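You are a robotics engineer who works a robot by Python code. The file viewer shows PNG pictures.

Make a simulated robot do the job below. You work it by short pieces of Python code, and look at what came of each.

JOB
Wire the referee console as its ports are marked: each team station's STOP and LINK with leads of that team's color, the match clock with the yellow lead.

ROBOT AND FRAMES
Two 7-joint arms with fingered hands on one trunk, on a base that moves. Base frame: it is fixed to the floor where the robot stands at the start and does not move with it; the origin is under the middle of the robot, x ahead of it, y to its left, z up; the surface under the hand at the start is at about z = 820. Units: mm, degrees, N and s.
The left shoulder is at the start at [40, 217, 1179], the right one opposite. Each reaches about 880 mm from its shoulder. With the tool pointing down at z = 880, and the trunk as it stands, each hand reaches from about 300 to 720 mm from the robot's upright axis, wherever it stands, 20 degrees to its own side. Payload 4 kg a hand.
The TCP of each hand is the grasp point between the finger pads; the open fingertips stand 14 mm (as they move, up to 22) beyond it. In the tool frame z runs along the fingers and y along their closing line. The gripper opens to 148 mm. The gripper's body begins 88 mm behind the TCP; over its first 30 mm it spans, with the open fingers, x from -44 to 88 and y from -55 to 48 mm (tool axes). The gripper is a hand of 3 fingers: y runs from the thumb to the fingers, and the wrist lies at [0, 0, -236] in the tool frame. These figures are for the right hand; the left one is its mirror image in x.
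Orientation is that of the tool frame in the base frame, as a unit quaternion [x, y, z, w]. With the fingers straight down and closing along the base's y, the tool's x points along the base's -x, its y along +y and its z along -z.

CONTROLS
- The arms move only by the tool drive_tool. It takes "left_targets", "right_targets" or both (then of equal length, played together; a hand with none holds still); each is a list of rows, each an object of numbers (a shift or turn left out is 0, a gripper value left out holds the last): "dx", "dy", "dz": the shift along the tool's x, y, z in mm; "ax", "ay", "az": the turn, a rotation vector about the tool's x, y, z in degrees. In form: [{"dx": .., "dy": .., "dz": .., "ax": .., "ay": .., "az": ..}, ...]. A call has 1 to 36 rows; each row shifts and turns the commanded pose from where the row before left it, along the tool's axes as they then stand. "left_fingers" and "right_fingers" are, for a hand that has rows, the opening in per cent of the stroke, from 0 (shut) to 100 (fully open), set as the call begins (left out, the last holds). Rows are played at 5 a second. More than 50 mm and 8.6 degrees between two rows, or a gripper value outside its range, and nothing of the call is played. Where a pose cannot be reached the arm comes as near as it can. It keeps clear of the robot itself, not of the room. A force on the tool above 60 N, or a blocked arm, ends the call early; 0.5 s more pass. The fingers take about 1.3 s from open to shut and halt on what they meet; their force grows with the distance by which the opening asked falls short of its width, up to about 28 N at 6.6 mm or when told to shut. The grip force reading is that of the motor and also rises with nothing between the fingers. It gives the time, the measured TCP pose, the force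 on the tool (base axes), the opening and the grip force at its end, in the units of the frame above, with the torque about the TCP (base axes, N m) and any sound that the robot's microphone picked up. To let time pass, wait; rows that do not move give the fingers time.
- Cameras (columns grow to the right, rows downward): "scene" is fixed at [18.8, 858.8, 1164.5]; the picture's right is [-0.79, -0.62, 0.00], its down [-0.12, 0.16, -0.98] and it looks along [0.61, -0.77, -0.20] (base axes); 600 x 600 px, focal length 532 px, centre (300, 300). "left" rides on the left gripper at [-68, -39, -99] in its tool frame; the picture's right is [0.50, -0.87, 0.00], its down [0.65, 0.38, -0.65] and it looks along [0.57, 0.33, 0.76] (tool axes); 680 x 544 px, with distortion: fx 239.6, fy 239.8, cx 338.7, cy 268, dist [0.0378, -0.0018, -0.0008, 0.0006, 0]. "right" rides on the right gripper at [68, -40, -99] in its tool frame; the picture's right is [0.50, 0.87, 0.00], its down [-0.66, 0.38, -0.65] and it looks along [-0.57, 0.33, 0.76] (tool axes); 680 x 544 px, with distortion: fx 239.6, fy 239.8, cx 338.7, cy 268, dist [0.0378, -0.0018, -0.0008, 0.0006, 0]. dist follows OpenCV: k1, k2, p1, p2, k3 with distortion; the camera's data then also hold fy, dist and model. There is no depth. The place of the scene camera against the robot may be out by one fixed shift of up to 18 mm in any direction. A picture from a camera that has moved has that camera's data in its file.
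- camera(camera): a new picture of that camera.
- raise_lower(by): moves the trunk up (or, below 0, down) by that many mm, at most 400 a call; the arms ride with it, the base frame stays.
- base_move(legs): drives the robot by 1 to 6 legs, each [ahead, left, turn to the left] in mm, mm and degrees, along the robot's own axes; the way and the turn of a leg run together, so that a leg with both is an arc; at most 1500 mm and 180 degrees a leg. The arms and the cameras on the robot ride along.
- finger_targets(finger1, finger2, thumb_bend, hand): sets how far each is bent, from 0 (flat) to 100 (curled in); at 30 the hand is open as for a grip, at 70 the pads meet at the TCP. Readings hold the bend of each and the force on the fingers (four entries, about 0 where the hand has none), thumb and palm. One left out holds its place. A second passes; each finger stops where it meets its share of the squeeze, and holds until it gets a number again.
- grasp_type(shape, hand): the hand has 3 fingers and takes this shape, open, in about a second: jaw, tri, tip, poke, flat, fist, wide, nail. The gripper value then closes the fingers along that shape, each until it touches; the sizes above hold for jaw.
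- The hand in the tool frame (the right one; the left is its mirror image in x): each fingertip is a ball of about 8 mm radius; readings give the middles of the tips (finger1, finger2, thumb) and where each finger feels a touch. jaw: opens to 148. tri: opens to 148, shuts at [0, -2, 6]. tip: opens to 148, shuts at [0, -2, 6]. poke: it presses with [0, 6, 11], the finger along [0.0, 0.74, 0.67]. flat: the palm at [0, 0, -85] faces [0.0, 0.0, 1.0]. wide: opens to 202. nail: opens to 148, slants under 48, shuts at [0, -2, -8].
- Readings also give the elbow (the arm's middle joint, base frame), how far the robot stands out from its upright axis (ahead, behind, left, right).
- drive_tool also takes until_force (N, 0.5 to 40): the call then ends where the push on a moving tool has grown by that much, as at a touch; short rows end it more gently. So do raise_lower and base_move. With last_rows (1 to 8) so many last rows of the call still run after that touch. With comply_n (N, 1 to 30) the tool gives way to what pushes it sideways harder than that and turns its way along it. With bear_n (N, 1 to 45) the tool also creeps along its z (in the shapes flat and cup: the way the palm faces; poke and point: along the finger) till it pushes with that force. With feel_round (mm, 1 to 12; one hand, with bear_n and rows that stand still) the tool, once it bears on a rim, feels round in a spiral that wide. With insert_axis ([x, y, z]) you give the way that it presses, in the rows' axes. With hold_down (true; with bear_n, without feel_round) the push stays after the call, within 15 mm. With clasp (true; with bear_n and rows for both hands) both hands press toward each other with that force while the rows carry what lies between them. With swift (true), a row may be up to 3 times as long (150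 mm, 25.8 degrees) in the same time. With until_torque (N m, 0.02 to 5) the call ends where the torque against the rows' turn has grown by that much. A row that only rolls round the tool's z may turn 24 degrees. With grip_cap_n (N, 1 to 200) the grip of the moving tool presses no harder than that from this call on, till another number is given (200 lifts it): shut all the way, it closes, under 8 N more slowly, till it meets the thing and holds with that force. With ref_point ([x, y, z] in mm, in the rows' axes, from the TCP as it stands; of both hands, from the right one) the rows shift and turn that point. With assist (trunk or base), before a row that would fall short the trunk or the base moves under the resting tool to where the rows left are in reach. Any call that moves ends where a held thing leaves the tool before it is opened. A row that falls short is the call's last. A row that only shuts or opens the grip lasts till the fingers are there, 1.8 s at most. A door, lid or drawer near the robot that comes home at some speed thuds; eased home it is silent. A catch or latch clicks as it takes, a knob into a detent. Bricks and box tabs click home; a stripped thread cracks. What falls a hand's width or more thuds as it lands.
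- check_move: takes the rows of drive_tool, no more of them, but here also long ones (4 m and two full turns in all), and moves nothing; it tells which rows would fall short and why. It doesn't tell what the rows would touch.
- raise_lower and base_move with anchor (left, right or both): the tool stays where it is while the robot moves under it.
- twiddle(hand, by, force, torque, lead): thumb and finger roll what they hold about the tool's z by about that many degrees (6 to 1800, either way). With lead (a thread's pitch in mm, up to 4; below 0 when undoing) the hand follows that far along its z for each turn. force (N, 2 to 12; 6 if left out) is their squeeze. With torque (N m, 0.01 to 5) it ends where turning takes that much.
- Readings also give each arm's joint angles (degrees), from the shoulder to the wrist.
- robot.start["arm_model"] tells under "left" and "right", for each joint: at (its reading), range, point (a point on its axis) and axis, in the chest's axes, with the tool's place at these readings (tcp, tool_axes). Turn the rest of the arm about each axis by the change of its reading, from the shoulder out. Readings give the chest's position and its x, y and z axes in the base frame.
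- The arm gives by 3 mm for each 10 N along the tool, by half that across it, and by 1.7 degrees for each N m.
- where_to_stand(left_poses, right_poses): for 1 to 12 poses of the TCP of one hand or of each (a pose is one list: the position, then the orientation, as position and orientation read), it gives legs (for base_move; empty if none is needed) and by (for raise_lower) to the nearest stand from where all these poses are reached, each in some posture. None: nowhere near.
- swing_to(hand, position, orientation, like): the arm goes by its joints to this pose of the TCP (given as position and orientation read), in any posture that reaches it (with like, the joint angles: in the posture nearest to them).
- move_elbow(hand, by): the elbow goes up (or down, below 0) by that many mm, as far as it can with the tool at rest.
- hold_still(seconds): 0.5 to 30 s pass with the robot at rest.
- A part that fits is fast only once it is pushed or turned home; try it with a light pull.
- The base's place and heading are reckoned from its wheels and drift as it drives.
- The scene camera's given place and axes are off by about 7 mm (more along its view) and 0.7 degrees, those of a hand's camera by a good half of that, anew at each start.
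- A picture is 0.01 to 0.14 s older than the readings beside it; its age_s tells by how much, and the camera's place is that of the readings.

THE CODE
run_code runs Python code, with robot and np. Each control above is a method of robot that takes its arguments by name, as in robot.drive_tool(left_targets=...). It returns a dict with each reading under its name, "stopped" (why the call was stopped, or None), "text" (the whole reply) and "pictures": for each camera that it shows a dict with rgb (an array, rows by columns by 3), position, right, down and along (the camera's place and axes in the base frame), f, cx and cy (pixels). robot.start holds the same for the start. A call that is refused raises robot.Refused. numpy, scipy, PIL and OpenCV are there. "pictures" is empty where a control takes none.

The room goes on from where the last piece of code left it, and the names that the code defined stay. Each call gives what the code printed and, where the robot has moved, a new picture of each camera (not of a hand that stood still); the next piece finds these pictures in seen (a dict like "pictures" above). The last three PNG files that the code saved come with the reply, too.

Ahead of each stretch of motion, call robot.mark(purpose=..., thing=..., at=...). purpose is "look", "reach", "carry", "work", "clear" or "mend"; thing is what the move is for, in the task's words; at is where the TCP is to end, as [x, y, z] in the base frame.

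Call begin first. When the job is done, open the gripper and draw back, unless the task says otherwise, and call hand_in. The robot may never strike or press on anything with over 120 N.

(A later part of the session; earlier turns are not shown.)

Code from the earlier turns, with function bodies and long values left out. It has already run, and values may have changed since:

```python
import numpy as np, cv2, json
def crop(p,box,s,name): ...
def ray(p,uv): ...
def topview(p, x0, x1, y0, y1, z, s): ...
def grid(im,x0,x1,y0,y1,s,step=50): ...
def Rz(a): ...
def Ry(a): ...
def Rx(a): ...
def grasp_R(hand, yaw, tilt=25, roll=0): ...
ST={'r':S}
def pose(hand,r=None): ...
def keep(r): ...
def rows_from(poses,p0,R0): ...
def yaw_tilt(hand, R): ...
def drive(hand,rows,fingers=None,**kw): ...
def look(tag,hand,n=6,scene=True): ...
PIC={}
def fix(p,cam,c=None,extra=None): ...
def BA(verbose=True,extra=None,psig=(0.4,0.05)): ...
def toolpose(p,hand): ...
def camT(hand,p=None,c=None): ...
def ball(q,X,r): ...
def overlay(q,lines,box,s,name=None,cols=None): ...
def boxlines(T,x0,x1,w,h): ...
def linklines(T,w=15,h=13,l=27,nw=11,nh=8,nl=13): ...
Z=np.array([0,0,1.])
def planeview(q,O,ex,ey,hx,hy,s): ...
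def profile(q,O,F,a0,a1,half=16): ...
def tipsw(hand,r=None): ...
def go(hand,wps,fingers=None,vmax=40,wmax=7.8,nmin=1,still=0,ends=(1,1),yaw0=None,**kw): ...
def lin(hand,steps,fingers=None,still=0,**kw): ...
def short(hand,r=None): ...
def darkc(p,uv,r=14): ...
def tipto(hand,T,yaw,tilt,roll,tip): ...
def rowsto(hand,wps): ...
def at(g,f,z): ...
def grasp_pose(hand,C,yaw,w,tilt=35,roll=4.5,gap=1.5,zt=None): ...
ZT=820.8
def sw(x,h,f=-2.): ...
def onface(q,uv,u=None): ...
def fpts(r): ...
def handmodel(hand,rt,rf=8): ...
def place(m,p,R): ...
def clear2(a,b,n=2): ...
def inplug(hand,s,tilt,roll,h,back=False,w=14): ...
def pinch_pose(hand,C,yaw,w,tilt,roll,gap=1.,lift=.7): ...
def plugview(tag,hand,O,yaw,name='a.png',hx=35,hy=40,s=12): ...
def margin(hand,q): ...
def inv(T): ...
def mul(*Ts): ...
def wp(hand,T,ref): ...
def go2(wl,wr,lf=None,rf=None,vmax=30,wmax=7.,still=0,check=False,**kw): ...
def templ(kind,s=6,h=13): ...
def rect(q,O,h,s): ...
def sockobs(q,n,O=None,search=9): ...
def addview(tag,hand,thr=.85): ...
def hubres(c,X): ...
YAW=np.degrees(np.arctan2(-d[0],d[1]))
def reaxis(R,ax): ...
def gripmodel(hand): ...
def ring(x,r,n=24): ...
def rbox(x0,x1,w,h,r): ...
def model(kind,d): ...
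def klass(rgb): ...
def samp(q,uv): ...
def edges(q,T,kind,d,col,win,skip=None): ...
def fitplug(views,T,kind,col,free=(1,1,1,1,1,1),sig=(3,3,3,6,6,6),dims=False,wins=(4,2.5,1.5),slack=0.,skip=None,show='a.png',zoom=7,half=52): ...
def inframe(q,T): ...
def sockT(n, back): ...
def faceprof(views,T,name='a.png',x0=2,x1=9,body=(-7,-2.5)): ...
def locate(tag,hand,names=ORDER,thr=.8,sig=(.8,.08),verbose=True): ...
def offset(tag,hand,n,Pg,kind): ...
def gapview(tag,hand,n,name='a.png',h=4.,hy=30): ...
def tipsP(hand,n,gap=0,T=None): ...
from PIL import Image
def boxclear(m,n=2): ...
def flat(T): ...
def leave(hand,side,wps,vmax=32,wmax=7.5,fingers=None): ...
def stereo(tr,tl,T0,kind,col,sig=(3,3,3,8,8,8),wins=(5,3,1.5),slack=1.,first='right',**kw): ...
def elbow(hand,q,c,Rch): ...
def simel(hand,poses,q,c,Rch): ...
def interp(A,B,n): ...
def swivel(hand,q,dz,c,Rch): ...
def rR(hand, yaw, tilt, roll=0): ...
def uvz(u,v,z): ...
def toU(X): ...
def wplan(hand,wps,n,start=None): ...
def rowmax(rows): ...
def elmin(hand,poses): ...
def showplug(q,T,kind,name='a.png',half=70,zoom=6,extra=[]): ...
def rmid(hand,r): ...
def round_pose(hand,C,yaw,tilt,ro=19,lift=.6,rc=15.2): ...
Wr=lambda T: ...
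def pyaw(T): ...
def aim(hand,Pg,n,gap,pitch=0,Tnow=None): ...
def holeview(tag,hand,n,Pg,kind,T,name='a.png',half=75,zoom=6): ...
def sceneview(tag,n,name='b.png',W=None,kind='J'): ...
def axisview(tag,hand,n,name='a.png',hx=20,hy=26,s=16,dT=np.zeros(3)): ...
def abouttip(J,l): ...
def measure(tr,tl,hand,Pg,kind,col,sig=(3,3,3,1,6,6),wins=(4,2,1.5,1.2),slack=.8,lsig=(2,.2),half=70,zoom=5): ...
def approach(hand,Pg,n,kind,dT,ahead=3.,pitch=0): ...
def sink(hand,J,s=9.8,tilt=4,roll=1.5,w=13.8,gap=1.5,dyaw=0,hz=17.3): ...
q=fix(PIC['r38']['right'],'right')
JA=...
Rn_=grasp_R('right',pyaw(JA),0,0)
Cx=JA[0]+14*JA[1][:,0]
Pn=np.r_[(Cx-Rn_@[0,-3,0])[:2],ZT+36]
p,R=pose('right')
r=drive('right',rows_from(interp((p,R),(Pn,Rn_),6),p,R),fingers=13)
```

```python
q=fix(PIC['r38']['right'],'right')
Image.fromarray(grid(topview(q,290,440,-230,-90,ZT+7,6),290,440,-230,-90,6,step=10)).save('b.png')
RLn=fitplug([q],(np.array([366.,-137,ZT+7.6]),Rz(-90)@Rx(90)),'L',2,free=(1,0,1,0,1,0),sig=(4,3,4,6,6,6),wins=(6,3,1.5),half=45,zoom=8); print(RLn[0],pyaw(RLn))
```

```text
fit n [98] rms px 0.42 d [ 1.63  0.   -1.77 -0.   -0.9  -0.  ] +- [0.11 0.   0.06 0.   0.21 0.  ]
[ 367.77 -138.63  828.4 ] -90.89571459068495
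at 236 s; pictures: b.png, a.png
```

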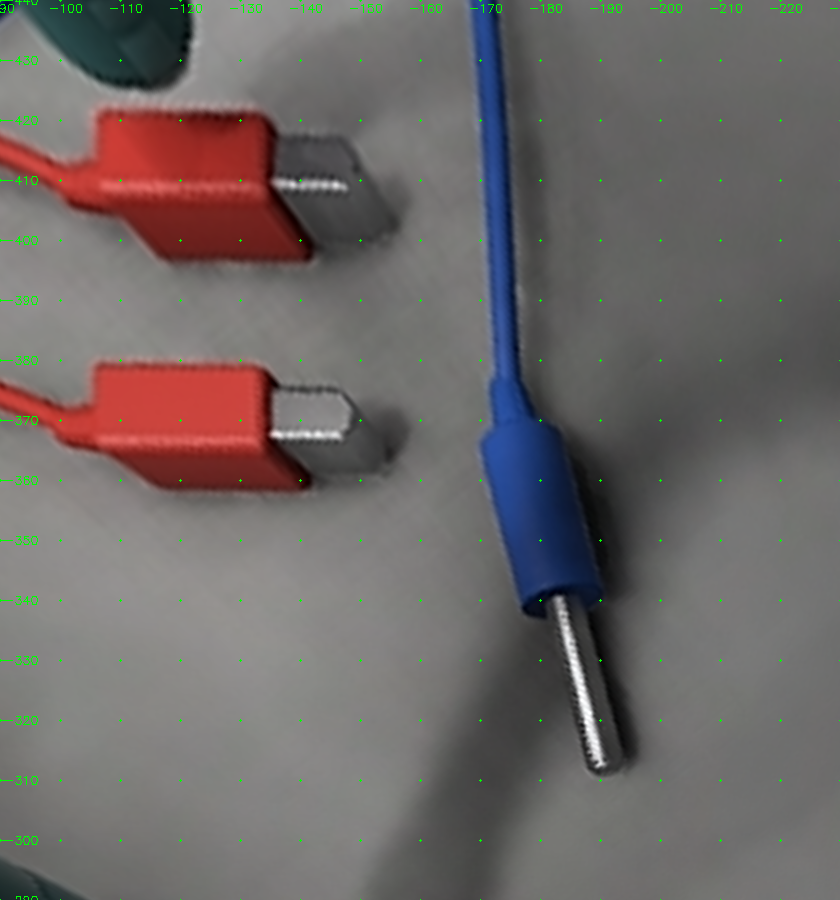

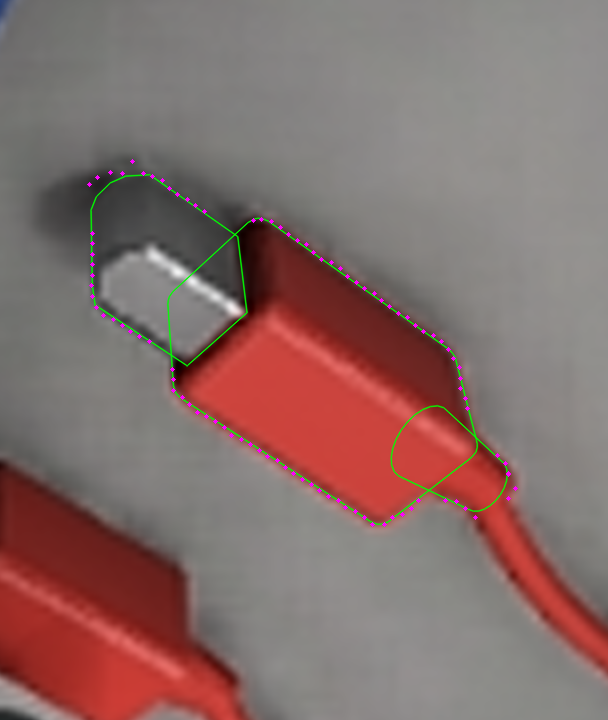

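```python
Cx=JA[0]-14.45*JA[1][:,0]; PA_=np.r_[(Cx-Rn_@[0,-5,0])[:2],ZT+9.5]
p,R=pose('right')
r=drive('right',rows_from([(p+(PA_-p)*[.5,.5,.15],Rn_),(p+(PA_-p)*[.95,.95,.45],Rn_),(p+(PA_-p)*[1,1,.8],Rn_),(PA_,Rn_)],p,R)); short('right'); print(r['right_width'],((tipsw('right')-JA[0])@JA[1]))
look('r40','right',scene=False); plugview('r40','right',JA[0]-10*JA[1][:,0],pyaw(JA),name='a.png',hx=45,hy=48,s=10)
```

```text
t 236.9 stop: None | p [ 353.1 -177.5  829.6] ytr [-165.18    0.54   -0.3 ] F [-0.1, 0.6, 0.1] mean None T [0.04, -0.01, -0.01]
   bend [71.0, 70.0, 58.0] ff [0.0, 0.0, 0.0, 0.0, 0.1, 0.0] grip 0.2 tips [[14.8, 7.9, -8.0], [-15.0, 8.2, -8.5], [0.4, -18.0, -8.2]]
   + right joints allow a turn about the tool's z of [80.0, -310.0]
   + stops so far 1
19.2 [[ -0.05 -10.57  10.08]
 [-29.86 -10.91  10.3 ]
 [-14.49  15.31  10.01]]
at 237 s; pictures: scene, right, a.png
```

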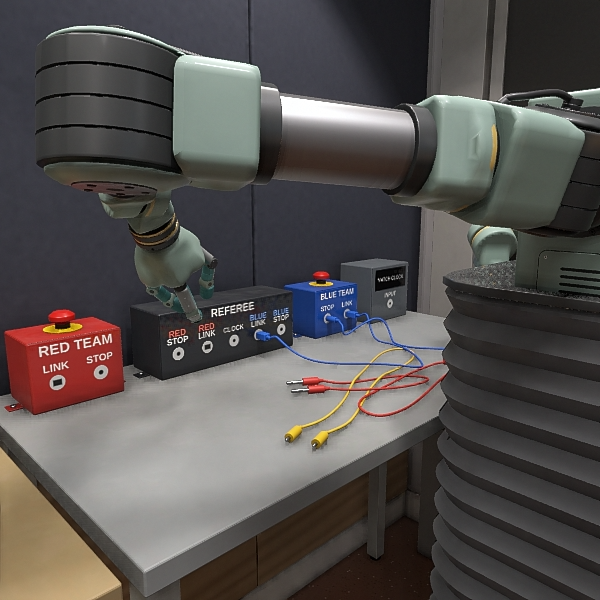

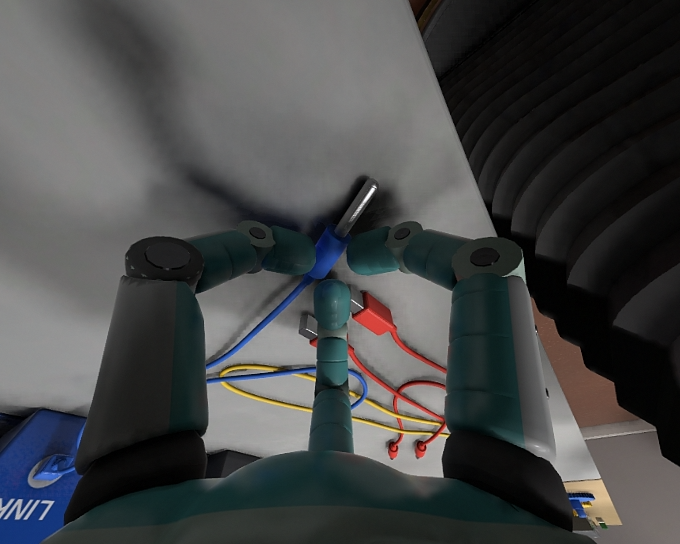

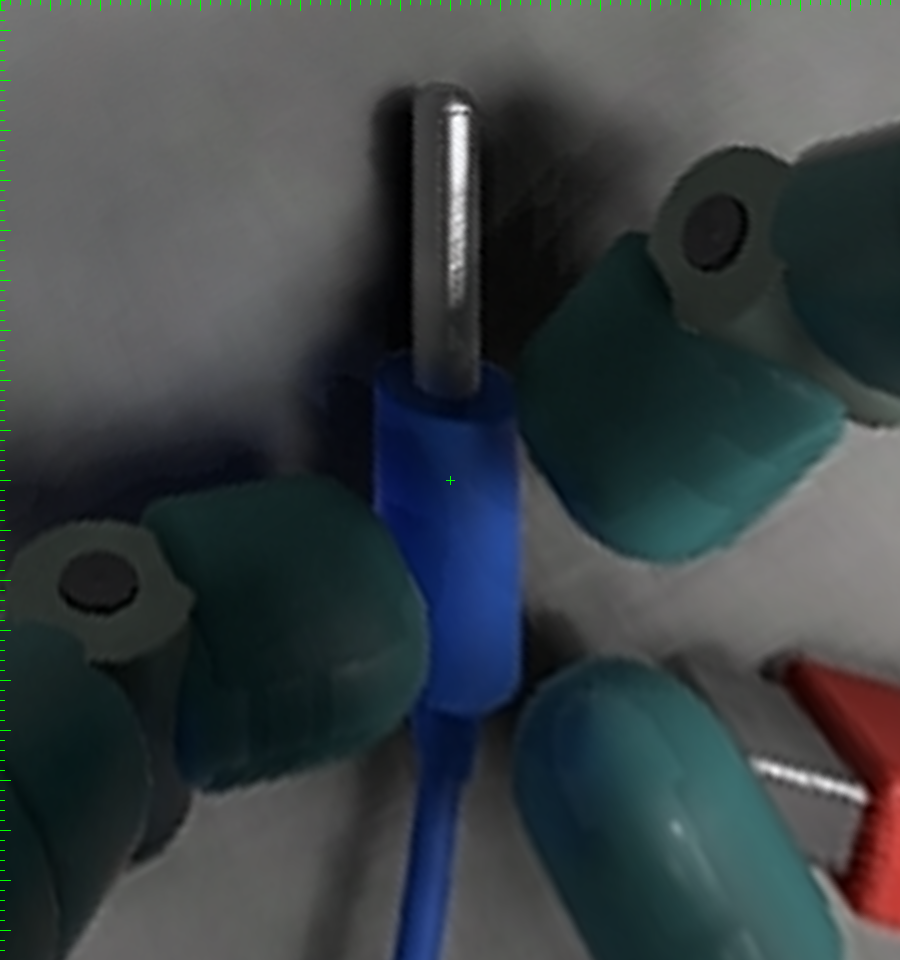

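```python
S_=JA[1][:,1]
r=lin('right',[0*Z,0*Z,-2*Z+1*S_,-2.5*Z+2.5*S_,-2*Z+2*S_],fingers=18); short('right'); print(r['right_width'],((tipsw('right')-JA[0])@JA[1]))
r=drive('right',[dict(dx=0.)]*4,bear_n=3); short('right'); print(((tipsw('right')-JA[0])@JA[1]))
look('r41','right',scene=False); plugview('r41','right',JA[0]-10*JA[1][:,0],pyaw(JA),name='a.png',hx=45,hy=48,s=10)
```

```text
t 238.7 stop: None | p [ 354.3 -180.8  823.3] ytr [-165.18    0.54   -0.3 ] F [0.2, 0.7, 0.7] mean None T [0.0, 0.02, 0.03]
   bend [68.0, 68.0, 56.0] ff [0.1, 0.0, 0.0, 0.0, 0.0, 0.0] grip 0.0 tips [[18.1, 10.8, -7.9], [-18.5, 9.8, -7.9], [0.0, -21.4, -8.0]]
   + right joints allow a turn about the tool's z of [90.0, -310.0]
   + stops so far 1
25.9 [[  2.93  -9.97   3.73]
 [-33.67  -9.02   3.38]
 [-15.21  22.2    3.49]]
t 240.0 stop: None | p [ 355.1 -180.8  819.7] ytr [-165.18    0.54   -0.3 ] F [-0.8, 0.2, 0.2] mean [-0.35, 0.13, 0.13] T [0.01, 0.04, -0.03]
   bend [68.0, 68.0, 56.0] ff [0.5, 0.1, 0.1, 0.0, 0.3, 0.1] grip 0.0 tips [[18.1, 10.8, -7.9], [-18.5, 9.8, -7.9], [0.0, -21.4, -8.0]]
   + right_touch [[14.7, 6.7, -1.9], None, None]
   + right joints allow a turn about the tool's z of [90.0, -310.0]
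   + stops so far 1
[[  2.16  -9.77   0.13]
 [-34.44  -8.82  -0.22]
 [-15.99  22.41  -0.11]]
at 240 s; pictures: scene, right, a.png
```

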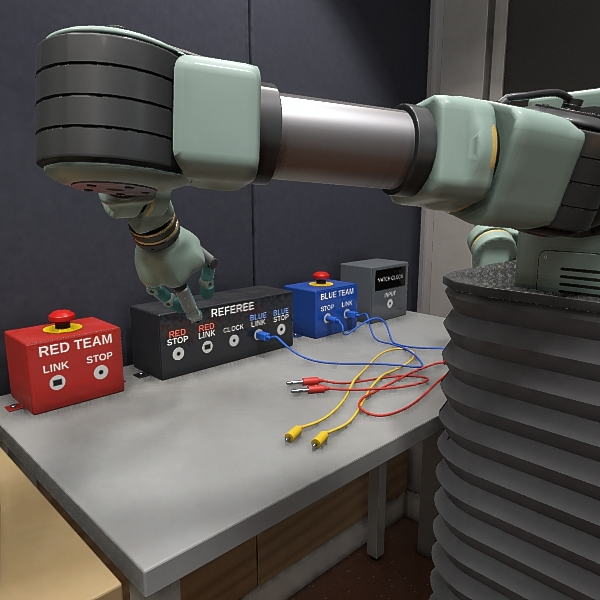

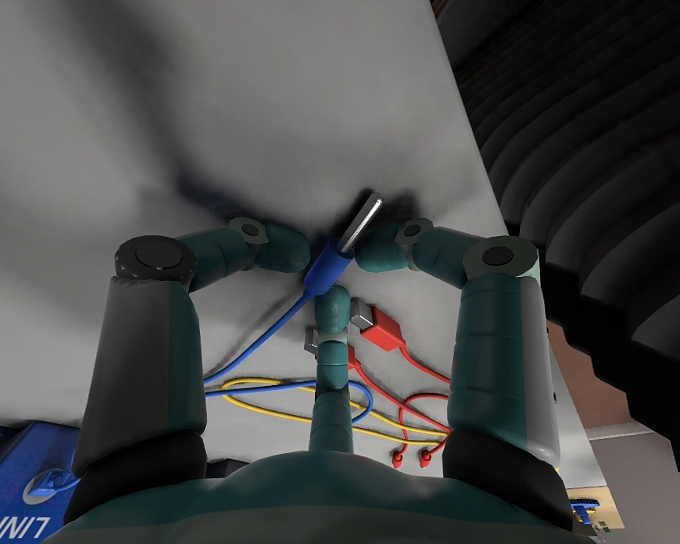

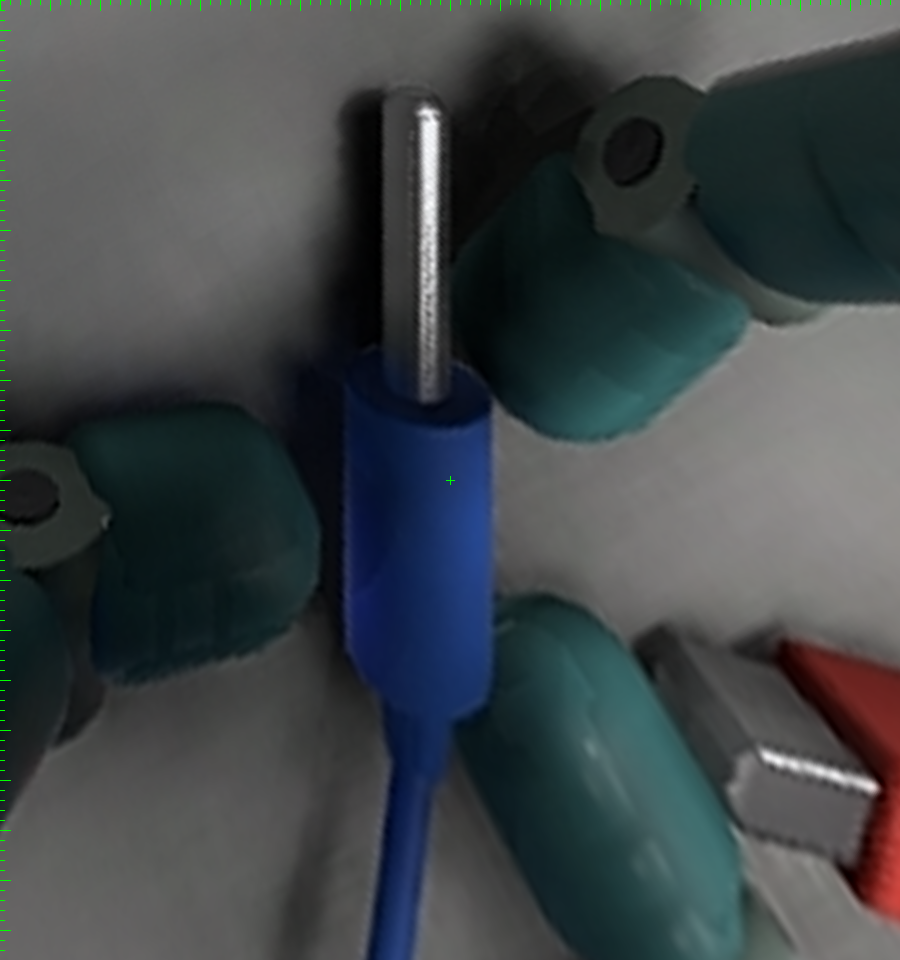

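```python
r=drive('right',[dict(dx=0.)]*5,fingers=0,bear_n=3,grip_cap_n=5); short('right'); print(r['right_width'],((tipsw('right')-JA[0])@JA[1]))
look('r42','right',scene=False); plugview('r42','right',JA[0]-10*JA[1][:,0],pyaw(JA),name='a.png',hx=45,hy=48,s=10)
```

```text
t 241.8 stop: None | p [ 354.  -181.6  819.3] ytr [-165.18    0.55   -0.19] F [-0.6, 0.3, 1.6] mean [-0.1, -0.08, 2.03] T [-0.03, 0.0, -0.02]
   bend [71.0, 72.0, 58.0] ff [3.9, 1.4, 0.1, 0.0, 6.3, 0.0] grip 4.8 tips [[14.9, 9.2, -9.0], [-13.6, 8.3, -9.9], [0.2, -16.7, -8.5]]
   + right_touch [[12.1, 3.7, -8.1], [-13.4, 2.5, -8.9], [-0.2, -13.6, -7.0]]
   + right joints allow a turn about the tool's z of [90.0, -310.0]
   + stops so far 1
20.2 [[  0.21  -7.69   0.77]
 [-28.3   -6.83   1.4 ]
 [-14.52  18.19   0.05]]
at 242 s; pictures: scene, right, a.png
```

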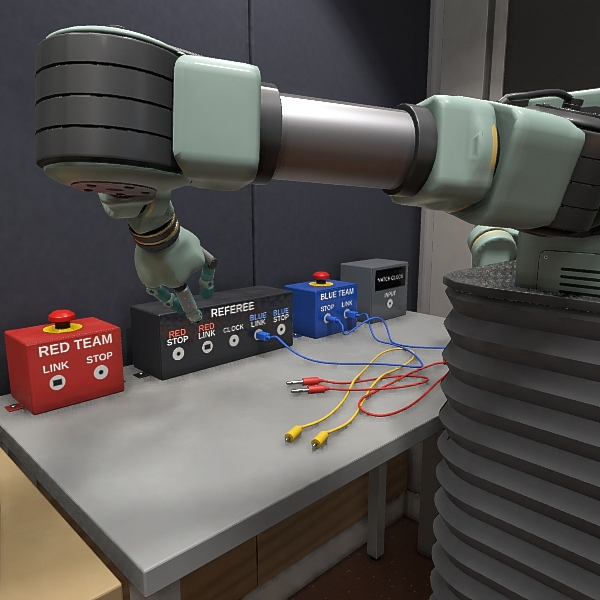

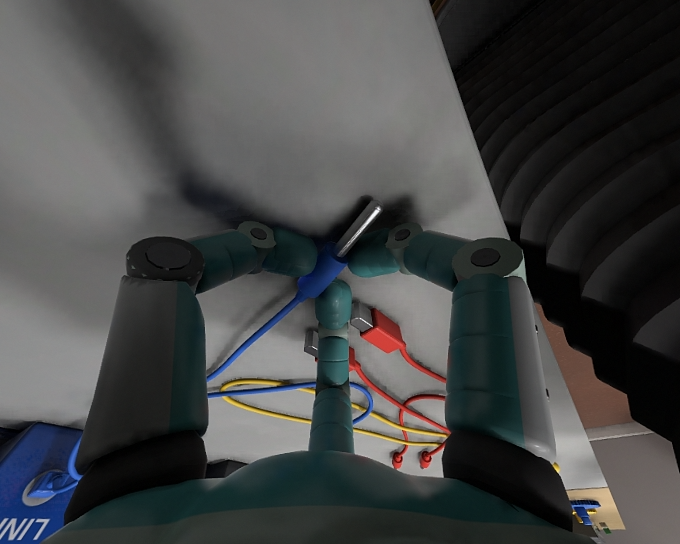

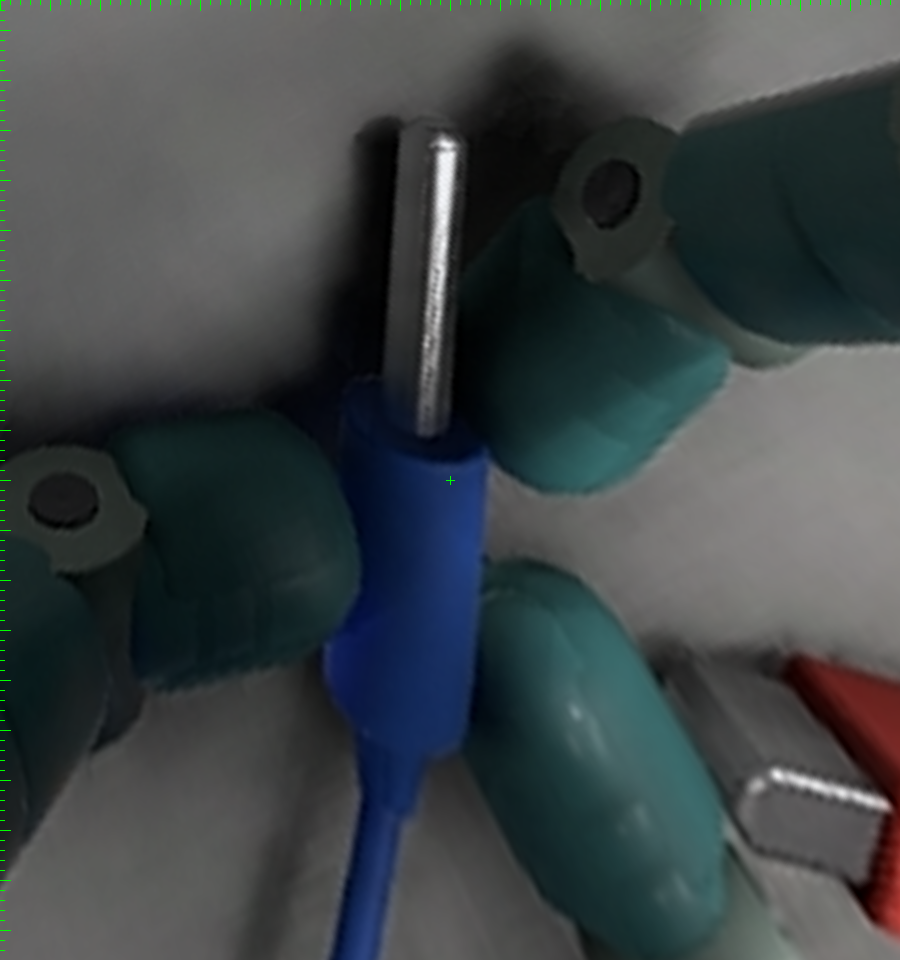

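```python
robot.mark(purpose='carry',thing='second blue STOP plug',at=[float(v) for v in uvz(590,175,935)])
r=lin('right',[6*Z,8*Z,8*Z,8*Z]); short('right')
look('r43','right',scene=False); q=camT('right',PIC['r43']['right'])
PN=fitplug([q],(np.array([11.5,-4,-7.5]),grasp_R('right',0,0).T@Rz(-3)),'J',1,free=(1,1,1,0,1,1),sig=(2,2,.7,1,2,4),wins=(4,2,1.5),half=60,zoom=8); print(PN[0],PN[1][:,0])
```

```text
t 243.1 stop: None | p [ 353.9 -180.4  847.8] ytr [-165.07    0.54   -0.3 ] F [0.3, -0.9, -0.1] mean None T [0.01, 0.03, 0.03]
   bend [71.0, 71.0, 58.0] ff [2.8, 1.1, 0.1, 0.0, 3.5, 0.1] grip 3.7 tips [[15.2, 7.3, -9.0], [-14.3, 8.2, -8.6], [-0.1, -18.2, -8.3]]
   + right_touch [[11.3, 2.7, -7.9], [-14.2, 0.8, -8.8], [0.4, -12.0, -8.4]]
   + right joints allow a turn about the tool's z of [90.0, -300.0]
   + stops so far 1
fit n [121] rms px 0.48 d [-0.12 -0.5   0.05  0.   -1.38 -0.57] +- [0.19 0.16 0.38 0.   0.48 0.22]
[11.36 -3.5  -7.55] [ 1.    0.06 -0.02]
at 243 s; pictures: scene, right, a.png
```

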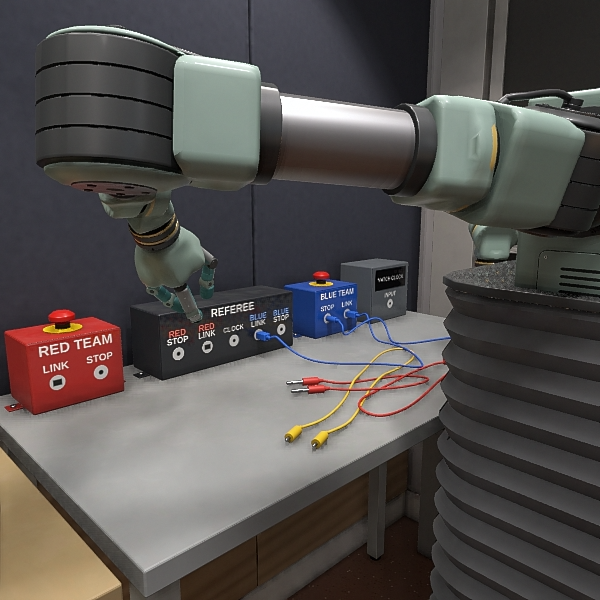

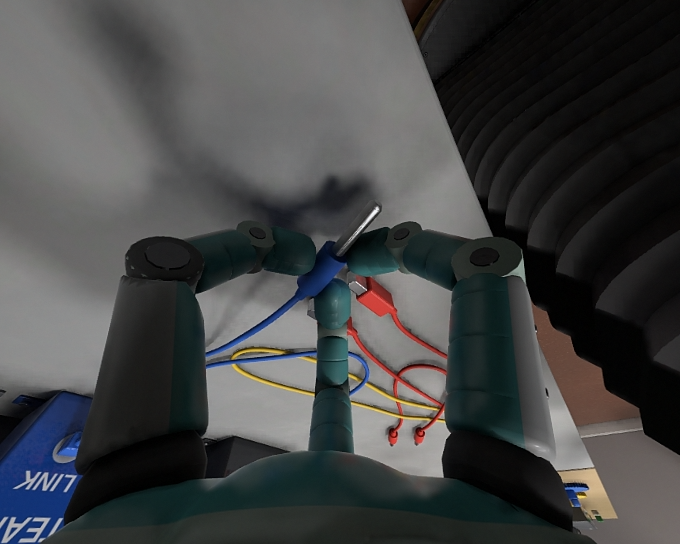

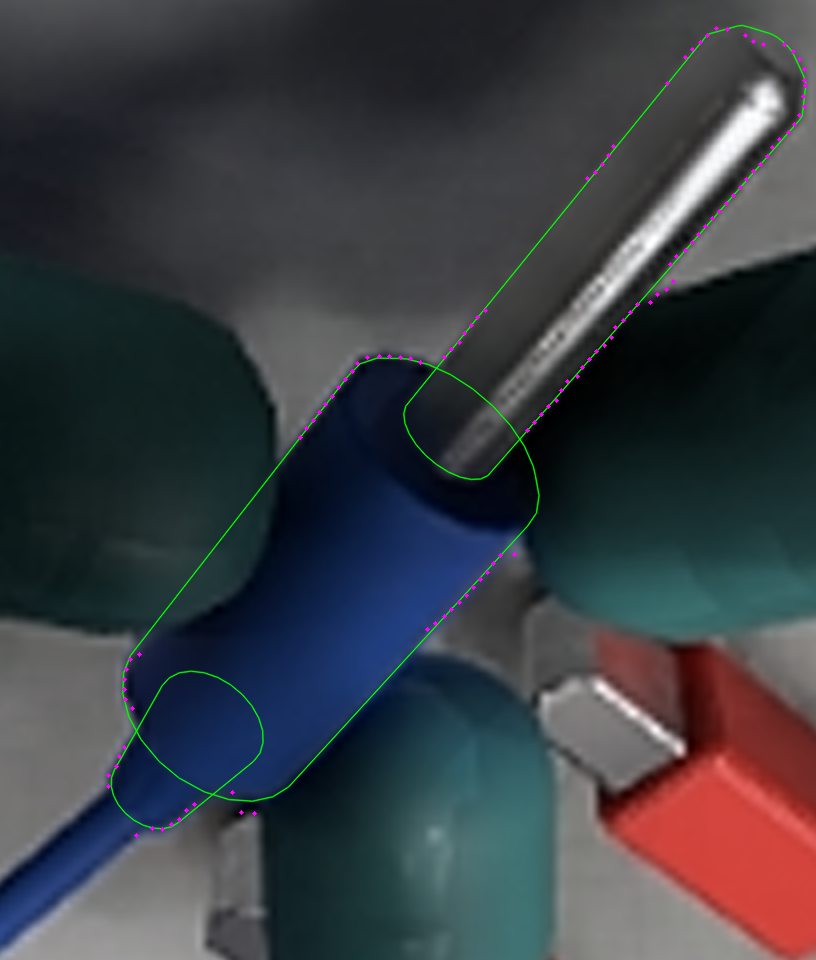

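```python
import inspect
np.set_printoptions(precision=1,suppress=True)
short('right'); short('left')
look('c0r','right'); look('c0l','left',scene=False)
Image.fromarray(PIC['c0r']['right']['rgb']).save('a.png'); Image.fromarray(PIC['c0l']['left']['rgb']).save('b.png'); crop(PIC['c0r']['scene'],(0,0,600,600),2,'c.png')
print(PN, ST['r']['right_joint angles'], ST['r']['left_joint angles'])
print(ST['r']['text'])
```

```text
t 243.1 stop: None | p [ 353.9 -180.4  847.8] ytr [-165.1    0.5   -0.3] F [0.3, -0.9, -0.1] mean None T [0.01, 0.03, 0.03]
   bend [71.0, 71.0, 58.0] ff [2.8, 1.1, 0.1, 0.0, 3.5, 0.1] grip 3.7 tips [[15.2, 7.3, -9.0], [-14.3, 8.2, -8.6], [-0.1, -18.2, -8.3]]
   + right_touch [[11.3, 2.7, -7.9], [-14.2, 0.8, -8.8], [0.4, -12.0, -8.4]]
   + right joints allow a turn about the tool's z of [90.0, -300.0]
   + stops so far 1
t 243.1 stop: None | p [623.7 345.7 992.4] ytr [-10.   23.9 -34.8] F [-0.2, -0.6, -0.6] mean None T [-0.03, 0.03, 0.01]
   bend [66.0, 66.0, 60.0] ff [0.0, 0.0, 0.1, 0.1, 0.0, 0.0] grip 0.1 tips [[-13.9, 8.4, 5.8], [13.4, 7.9, 6.1], [0.7, -27.8, 6.0]]
   + right_touch [[11.3, 2.7, -7.9], [-14.2, 0.8, -8.8], [0.4, -12.0, -8.4]]
   + right joints allow a turn about the tool's z of [90.0, -300.0]
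   + stops so far 1
(array([11.4, -3.5, -7.5]), array([[ 1. ,  0.1, -0. ],
       [ 0.1, -1. , -0. ],
       [-0. , -0. , -1. ]])) [78.2, 61.8, -97.2, 136.1, -136.5, 98.5, 112.7] [106.2, 70.9, -111.9, 106.8, -81.8, 51.0, -72.0]
time: 243.1
left_position: [623.7, 345.7, 992.4]
left_orientation: [0.02, 0.935, -0.309, 0.171]
left_ft_force: [-0.2, -0.6, -0.6]
left_torque: [-0.03, 0.03, 0.01]
left_width: 23.3
left_grasp_force: 0.1
left_shape: fingers
left_bend: [66.0, 66.0, 60.0]
left_finger forces: [0.0, 0.0, 0.1, 0.1, 0.0, 0.0]
left_fingertips: [[-13.9, 8.4, 5.8], [13.4, 7.9, 6.1], [0.7, -27.8, 6.0]]
left_joint angles: [106.2, 70.9, -111.9, 106.8, -81.8, 51.0, -72.0]
left_elbow: [319.7, 647.7, 1208.7]
right_position: [353.9, -180.4, 847.8]
right_orientation: [-0.13, 0.992, 0.002, -0.005]
right_ft_force: [0.3, -0.9, -0.1]
right_torque: [0.01, 0.03, 0.03]
right_width: 19.5
right_grasp_force: 3.7
right_shape: nail
right_bend: [71.0, 71.0, 58.0]
right_finger forces: [2.8, 1.1, 0.1, 0.0, 3.5, 0.1]
right_fingertips: [[15.2, 7.3, -9.0], [-14.3, 8.2, -8.6], [-0.1, -18.2, -8.3]]
right_touch: [[11.3, 2.7, -7.9], [-14.2, 0.8, -8.8], [0.4, -12.0, -8.4]]
right_joint angles: [78.2, 61.8, -97.2, 136.1, -136.5, 98.5, 112.7]
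right_elbow: [220.7, -423.2, 1134.2]
right joints allow a turn about the tool's z of: [90.0, -300.0]
trunk travel left (down, up): [-347.0, 158.0]
robot x, y, heading: [64.9, 127.3, -8.1]
stands out: [561.0, 276.0, 625.0, 589.0]
chest position: [69.7, 128.2, 1175.1]
chest axes: [[0.99, -0.1407, -0.0035], [0.1407, 0.9901, -0.0004], [0.0035, -0.0001, 1.0]]
stops so far: 1
at 243 s; pictures: a.png, b.png, c.png
```

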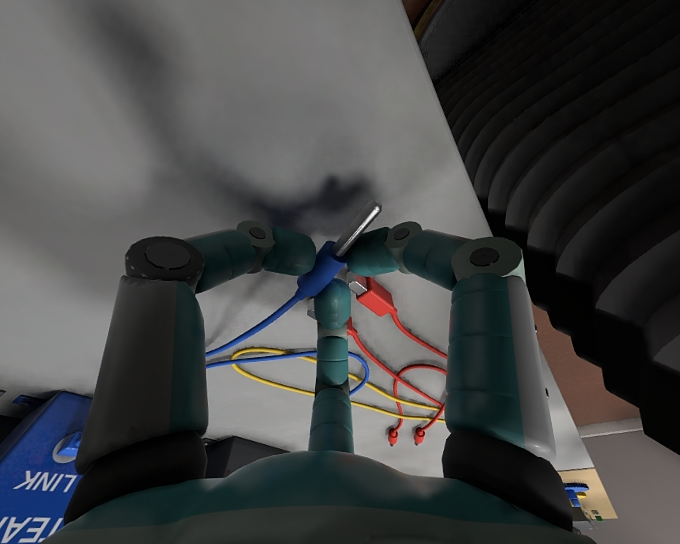

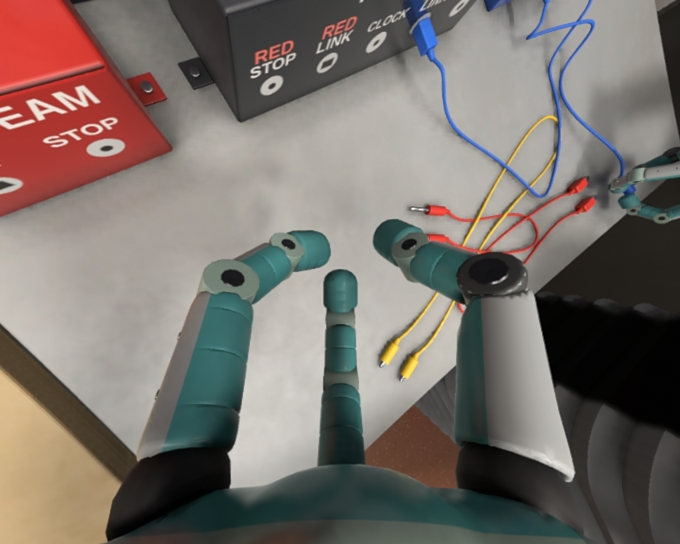

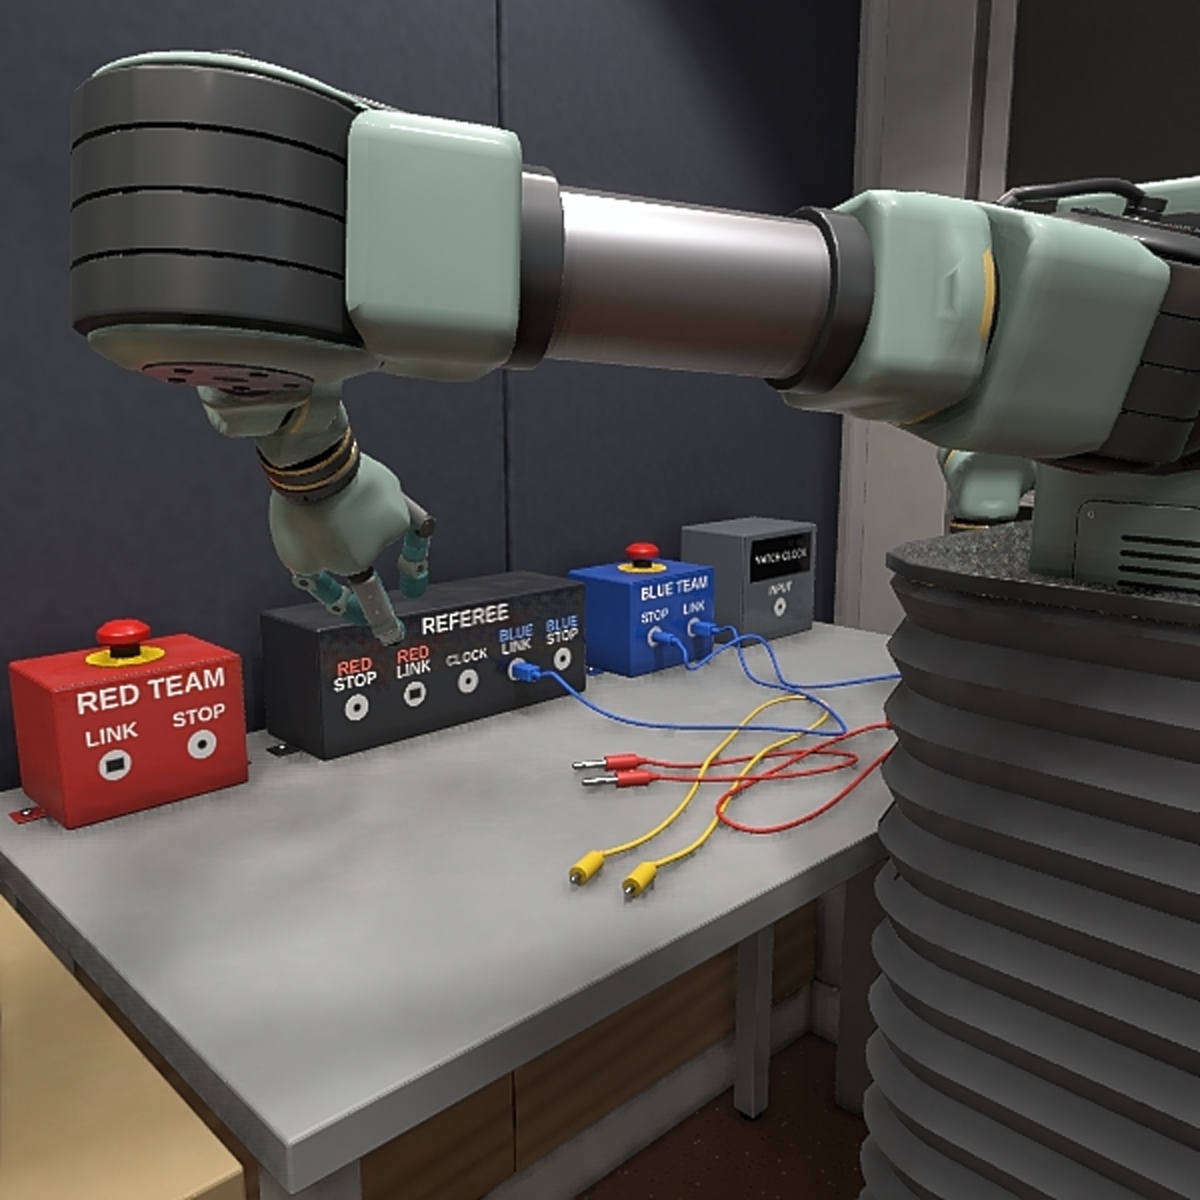

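```python
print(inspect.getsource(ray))
def jointpos(hand,uv,e,off):
    q=camT(hand); d=np.array(ray(q,np.array(uv,float))).ravel(); o=q['position']; l=np.cross(e,[0,0,1]); l*=np.sign(l@o)
    t=(off-o@l)/(d@l); X=o+t*d; return X@e,X[2]
ep=np.array([.866,.5,0]); em=np.array([-.866,.5,0])
for off in (8,9,10):
    print(off,'left hand f-(cam side)',np.array([jointpos('left',u,em,off) for u in ((407,243),(487,270))]).ravel(),'f+',np.array([jointpos('left',u,ep,off) for u in ((287,243),(233,277))]).ravel())
    print(off,'right hand f+(cam side)',np.array([jointpos('right',u,ep,off) for u in ((258,236),(165,257))]).ravel(),'f-',np.array([jointpos('right',u,em,off) for u in ((402,233),(484,257))]).ravel())
crop(PIC['c0r']['right'],(200,170,480,400),4,'a.png')
```

```text
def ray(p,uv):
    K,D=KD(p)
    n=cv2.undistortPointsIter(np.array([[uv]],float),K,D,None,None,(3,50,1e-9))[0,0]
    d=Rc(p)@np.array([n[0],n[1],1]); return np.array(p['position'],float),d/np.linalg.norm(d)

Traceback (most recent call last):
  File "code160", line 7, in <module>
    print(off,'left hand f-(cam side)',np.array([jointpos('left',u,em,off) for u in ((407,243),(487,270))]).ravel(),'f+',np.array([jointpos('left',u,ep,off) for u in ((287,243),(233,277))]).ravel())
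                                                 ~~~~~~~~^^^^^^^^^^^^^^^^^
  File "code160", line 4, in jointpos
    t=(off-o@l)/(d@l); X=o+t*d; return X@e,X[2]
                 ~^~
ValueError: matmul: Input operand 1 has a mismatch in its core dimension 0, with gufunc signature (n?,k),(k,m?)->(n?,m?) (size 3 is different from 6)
at 243 s; pictures: none, as the robot has not moved
```

```python
def jointpos(hand,uv,e,off):
    q=camT(hand); o,d=ray(q,np.array(uv,float)); l=np.cross(e,[0,0,1]); l*=np.sign(l@o)
    t=(off-o@l)/(d@l); X=o+t*d; return X@e,X[2]
for off in (8,9,10):
    print(off,'left hand f-(cam side)',np.array([jointpos('left',u,em,off) for u in ((407,243),(487,270))]).ravel(),'f+',np.array([jointpos('left',u,ep,off) for u in ((287,243),(233,277))]).ravel())
    print(off,'right hand f+(cam side)',np.array([jointpos('right',u,ep,off) for u in ((258,236),(165,257))]).ravel(),'f-',np.array([jointpos('right',u,em,off) for u in ((402,233),(484,257))]).ravel())
crop(PIC['c0r']['right'],(200,170,480,400),4,'a.png')
```

```text
8 left hand f-(cam side) [ -54.1   52.1 -165.2   84.3] f+ [-65.1 -70.4 -73.  -85.7]
8 right hand f+(cam side) [ -63.4   60.  -250.4  151.5] f- [-68.5 -81.4 -73.7 -91.3]
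9 left hand f-(cam side) [ -52.5   49.8 -161.9   81.5] f+ [-62.5 -66.5 -71.5 -84.1]
9 right hand f+(cam side) [ -61.7   57.3 -245.5  147.3] f- [-66.5 -78.3 -72.7 -90. ]
10 left hand f-(cam side) [ -51.    47.5 -158.7   78.6] f+ [-59.8 -62.7 -69.9 -82.4]
10 right hand f+(cam side) [ -59.9   54.7 -240.5  143.1] f- [-64.4 -75.1 -71.7 -88.7]
at 243 s; pictures: a.png
```

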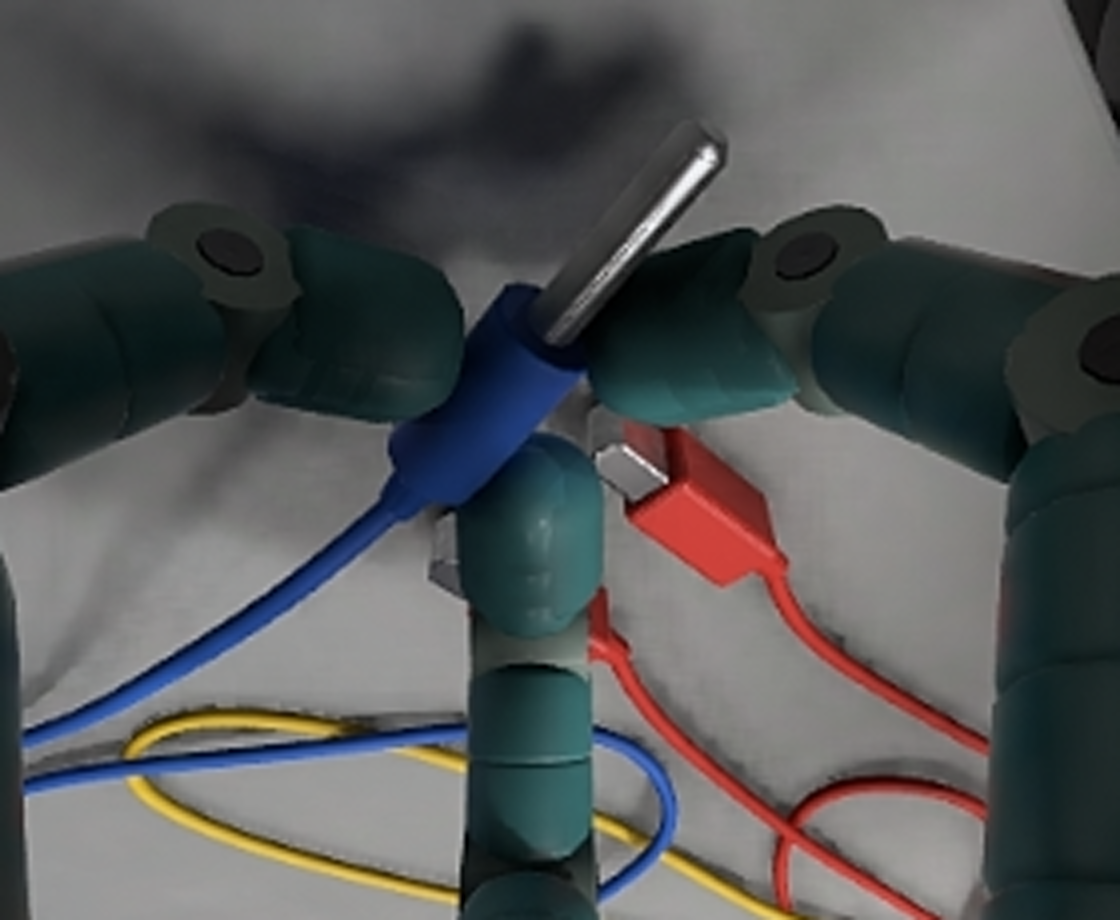

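```python
et=np.array([0,-1.,0])
for off in (8,9,10):
    print(off,'left th',np.array([jointpos('left',u,et,off) for u in ((287,243),(233,277))]).ravel(),np.array([jointpos('left',u,et,off) for u in ((407,243),(487,270))]).ravel(),'f',np.array([jointpos('left',u,em,off) for u in ((287,243),(233,277))]).ravel())
    print(off,'right th',np.array([jointpos('right',u,et,off) for u in ((258,236),(165,257))]).ravel(),'f+',np.array([jointpos('right',u,ep,off) for u in ((402,233),(484,257))]).ravel())
```

```text
8 left th [-37.8  40.9 -85.3  31.9] [ 37.1 -13.4  56.  -41.7] f [ 32.   -9.5  45.9 -39.1]
8 right th [ 38.  -17.2  58.  -43.5] f+ [ 38.2 -14.9  57.1 -42.7]
9 left th [-36.6  38.8 -83.4  29.9] [ 37.1 -14.7  55.7 -42.5] f [ 32.2 -10.9  45.8 -40. ]
9 right th [ 38.  -18.5  57.7 -44.4] f+ [ 38.2 -16.3  56.9 -43.6]
10 left th [-35.4  36.6 -81.5  27.9] [ 37.2 -16.   55.5 -43.4] f [ 32.4 -12.2  45.8 -40.9]
10 right th [ 37.9 -19.8  57.3 -45.3] f+ [ 38.3 -17.7  56.6 -44.6]
at 243 s; pictures: none, as the robot has not moved
```

```python
def nailmodel(hand,tips=None):
    t=np.array(tips if tips is not None else ST['r'][hand+'_fingertips']); out=[];lab=[]
    sx=1 if hand=='right' else -1
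    for nm,e,tp in(('f1',np.array([.866*sx,.5,0]),t[0]),('f2',np.array([-.866*sx,.5,0]),t[1]),('th',np.array([0,-1.,0]),t[2])):
        r=tp@e; P_=[tp,(r+20)*e+[0,0,-18],(r*.5+48.5)*e+[0,0,-44],38*e+[0,0,-92]]
        for i,(r0,r1) in enumerate(((7,8.5),(8.5,8.5),(9.5,9.5))):
            for s in np.linspace(0,1,7): out.append(np.r_[P_[i]*(1-s)+P_[i+1]*s,r0*(1-s)+r1*s]); lab.append(nm+'_'+str(i))
        a=P_[0]-P_[1]; a/=np.linalg.norm(a); l=np.cross(e,[0,0,1]); b=np.cross(l,a); b*=np.sign(b[2])
        for s in(-4,0,4): out.append(np.r_[P_[0]+7.2*a+5.5*b+s*l,.8]); lab.append(nm+'nail')
    m,l=hm3(hand,8,8,8); k=np.array([a in('palm','wrist','cam') for a in l])
    return np.vstack([np.array(out),m[k]]),np.r_[np.array(lab),l[k]]
gn=nailmodel('right')
tk=hm3('left',8,8,30); tk2=hm3('left',8,8,16)
for rollg in (80,90,100,110):
    A_=mul((np.zeros(3),Rx(rollg)),inv(PN)); g=place(gn,*A_)
    for s in (19,20.5,22):
        for tilt in (34,):
            for h in (-2,):
                p_,R_=inplug('left',s,tilt,0,h,w=13.8)
                ap=min(clear2(g,place(tk,p_-d*R_[:,2]+[0,3*min(1,d/8),0],R_),1)[0][1] for d in (4,8,12,20,30,45,60))
                print(rollg,s,tilt,h,clear2(g,place(tk2,p_,R_),4),'approach',ap)
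```

```text
80 19 34 -2 [(('thnail', 'f-0'), -1.9), (('f2_0', 'th0'), -0.9), (('th_0', 'f-0'), 0.3), (('f2nail', 'f+0'), 0.6)] approach -1.4
80 20.5 34 -2 [(('thnail', 'f-0'), -1.6), (('f2_0', 'th0'), -1.5), (('f2_0', 'thnail'), -0.4), (('th_0', 'f-0'), 0.5)] approach -1.4
80 22 34 -2 [(('f2_0', 'th0'), -1.9), (('thnail', 'f-0'), -1.9), (('f2_0', 'thnail'), -1.6), (('th_0', 'f-0'), 0.7)] approach -1.0
90 19 34 -2 [(('f2nail', 'f+0'), -1.1), (('thnail', 'f-0'), 0.2), (('f2_0', 'th0'), 0.3), (('f2nail', 'f+nail'), 0.9)] approach 0.6
90 20.5 34 -2 [(('f2nail', 'f+0'), -0.7), (('f2_0', 'th0'), -0.2), (('thnail', 'f-0'), 0.3), (('f2_0', 'thnail'), 1.2)] approach 0.6
90 22 34 -2 [(('f2_0', 'th0'), -0.6), (('f2nail', 'f+0'), 0.0), (('thnail', 'f-0'), 0.1), (('f2_0', 'thnail'), 0.3)] approach 0.8
100 19 34 -2 [(('f2nail', 'f+0'), -2.6), (('f2nail', 'f+nail'), 0.1), (('f2_0', 'f+0'), 0.3), (('f2_0', 'f+nail'), 1.0)] approach 0.7
100 20.5 34 -2 [(('f2nail', 'f+0'), -2.0), (('f2_0', 'f+0'), 0.4), (('f2_0', 'f+nail'), 0.4), (('f2_0', 'th0'), 1.0)] approach 1.4
100 22 34 -2 [(('f2nail', 'f+0'), -1.2), (('f2_0', 'f+nail'), 0.1), (('f2_0', 'th0'), 0.6), (('f2_0', 'f+0'), 0.7)] approach 2.1
110 19 34 -2 [(('f2nail', 'f+0'), -3.5), (('f2_0', 'f+0'), -1.7), (('f2_0', 'f+nail'), -0.9), (('f2nail', 'f+nail'), 0.1)] approach -0.7
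110 20.5 34 -2 [(('f2nail', 'f+0'), -2.9), (('f2_0', 'f+nail'), -1.7), (('f2_0', 'f+0'), -1.6), (('f2nail', 'f+nail'), 0.5)] approach -0.3
110 22 34 -2 [(('f2_0', 'f+nail'), -2.1), (('f2nail', 'f+0'), -1.9), (('f2_0', 'f+0'), -1.4), (('f2nail', 'f+nail'), 1.6)] approach -0.2
at 243 s; pictures: none, as the robot has not moved
```

```python
TpH=(uvz(600,190,925),Rz(YAW)@Rz(-12)@Ry(15)@Rx(-45))
TA=mul(TpH,(np.zeros(3),Rx(90)),inv(PN)); TB=mul(TpH,inplug('left',21,34,0,-2,w=13.8))
print(toU(TA[0]),yaw_tilt('right',TA[1]),toU(TB[0]),yaw_tilt('left',TB[1]))
p,R=pose('right'); print(toU(p))
wr=[(uvz(400,-110,885),-150,0,0),(uvz(490,10,925),-85,0,12),wp('right',TA,-20)]
wl=[wp('left',(TB[0]-80*TB[1][:,2],TB[1]),0)]
pl,pr=go2(wl,wr,vmax=30,wmax=7,check=True)
print(elmin('right',pr)); print(elmin('left',pl))
print([clear2(place(gn,*a),place(tk,*b),1) for a,b in list(zip(pr,pl))[-6:]])
print(boxclear(place(gn,*TA)),boxclear(place(tk,*TB)))
```

```text
[587.7 194.8 920.1] (np.float64(-29.59812226795181), np.float64(-18.930933538853), np.float64(44.32554092713262)) [577.6 203.2 927.7] (np.float64(-5.203387438002795), np.float64(13.246429016315204), np.float64(-43.079517141870944))
[ 374.9 -131.3  847.8]
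23 every row is in reach
left fingertips at the last pose, as now bent (base frame): [[600.0, 181.0, 976.0], [575.0, 179.0, 972.0], [585.0, 154.0, 999.0]]
right fingertips at the last pose, as now bent (base frame): [[620.0, 97.0, 917.0], [593.0, 105.0, 924.0], [615.0, 118.0, 938.0]]
([-385, -377, -368, -358, -347, -336, -326, -315, -305, -295, -286, -277, -268, -263, -260, -259, -258, -256, -251, -243, -229, -209, -194], array([ 75.,  22., -83.,  80., -86.,  63., -48.]), np.float64(0.0), 9)
([685, 683, 681, 679, 677, 675, 673, 670, 668, 666, 663, 660, 657, 654, 651, 648, 645, 642, 638, 635, 631, 627, 625], array([ 102.,   53., -111.,  113.,  -85.,   38.,  -41.]), np.float64(0.0), 31)
[[(('th_2', 'thnail'), 122.4)], [(('th_2', 'thnail'), 98.6)], [(('th_2', 'thnail'), 76.3)], [(('th_2', 'thnail'), 55.5)], [(('th_2', 'thnail'), 39.9)], [(('th_2', 'thnail'), 35.9)]]
[(58.8, 'con', 'cam'), (129.4, 'blue', 'palm')] [(118.9, 'con', 'f-2'), (208.8, 'red', 'palm')]
at 243 s; pictures: scene
```

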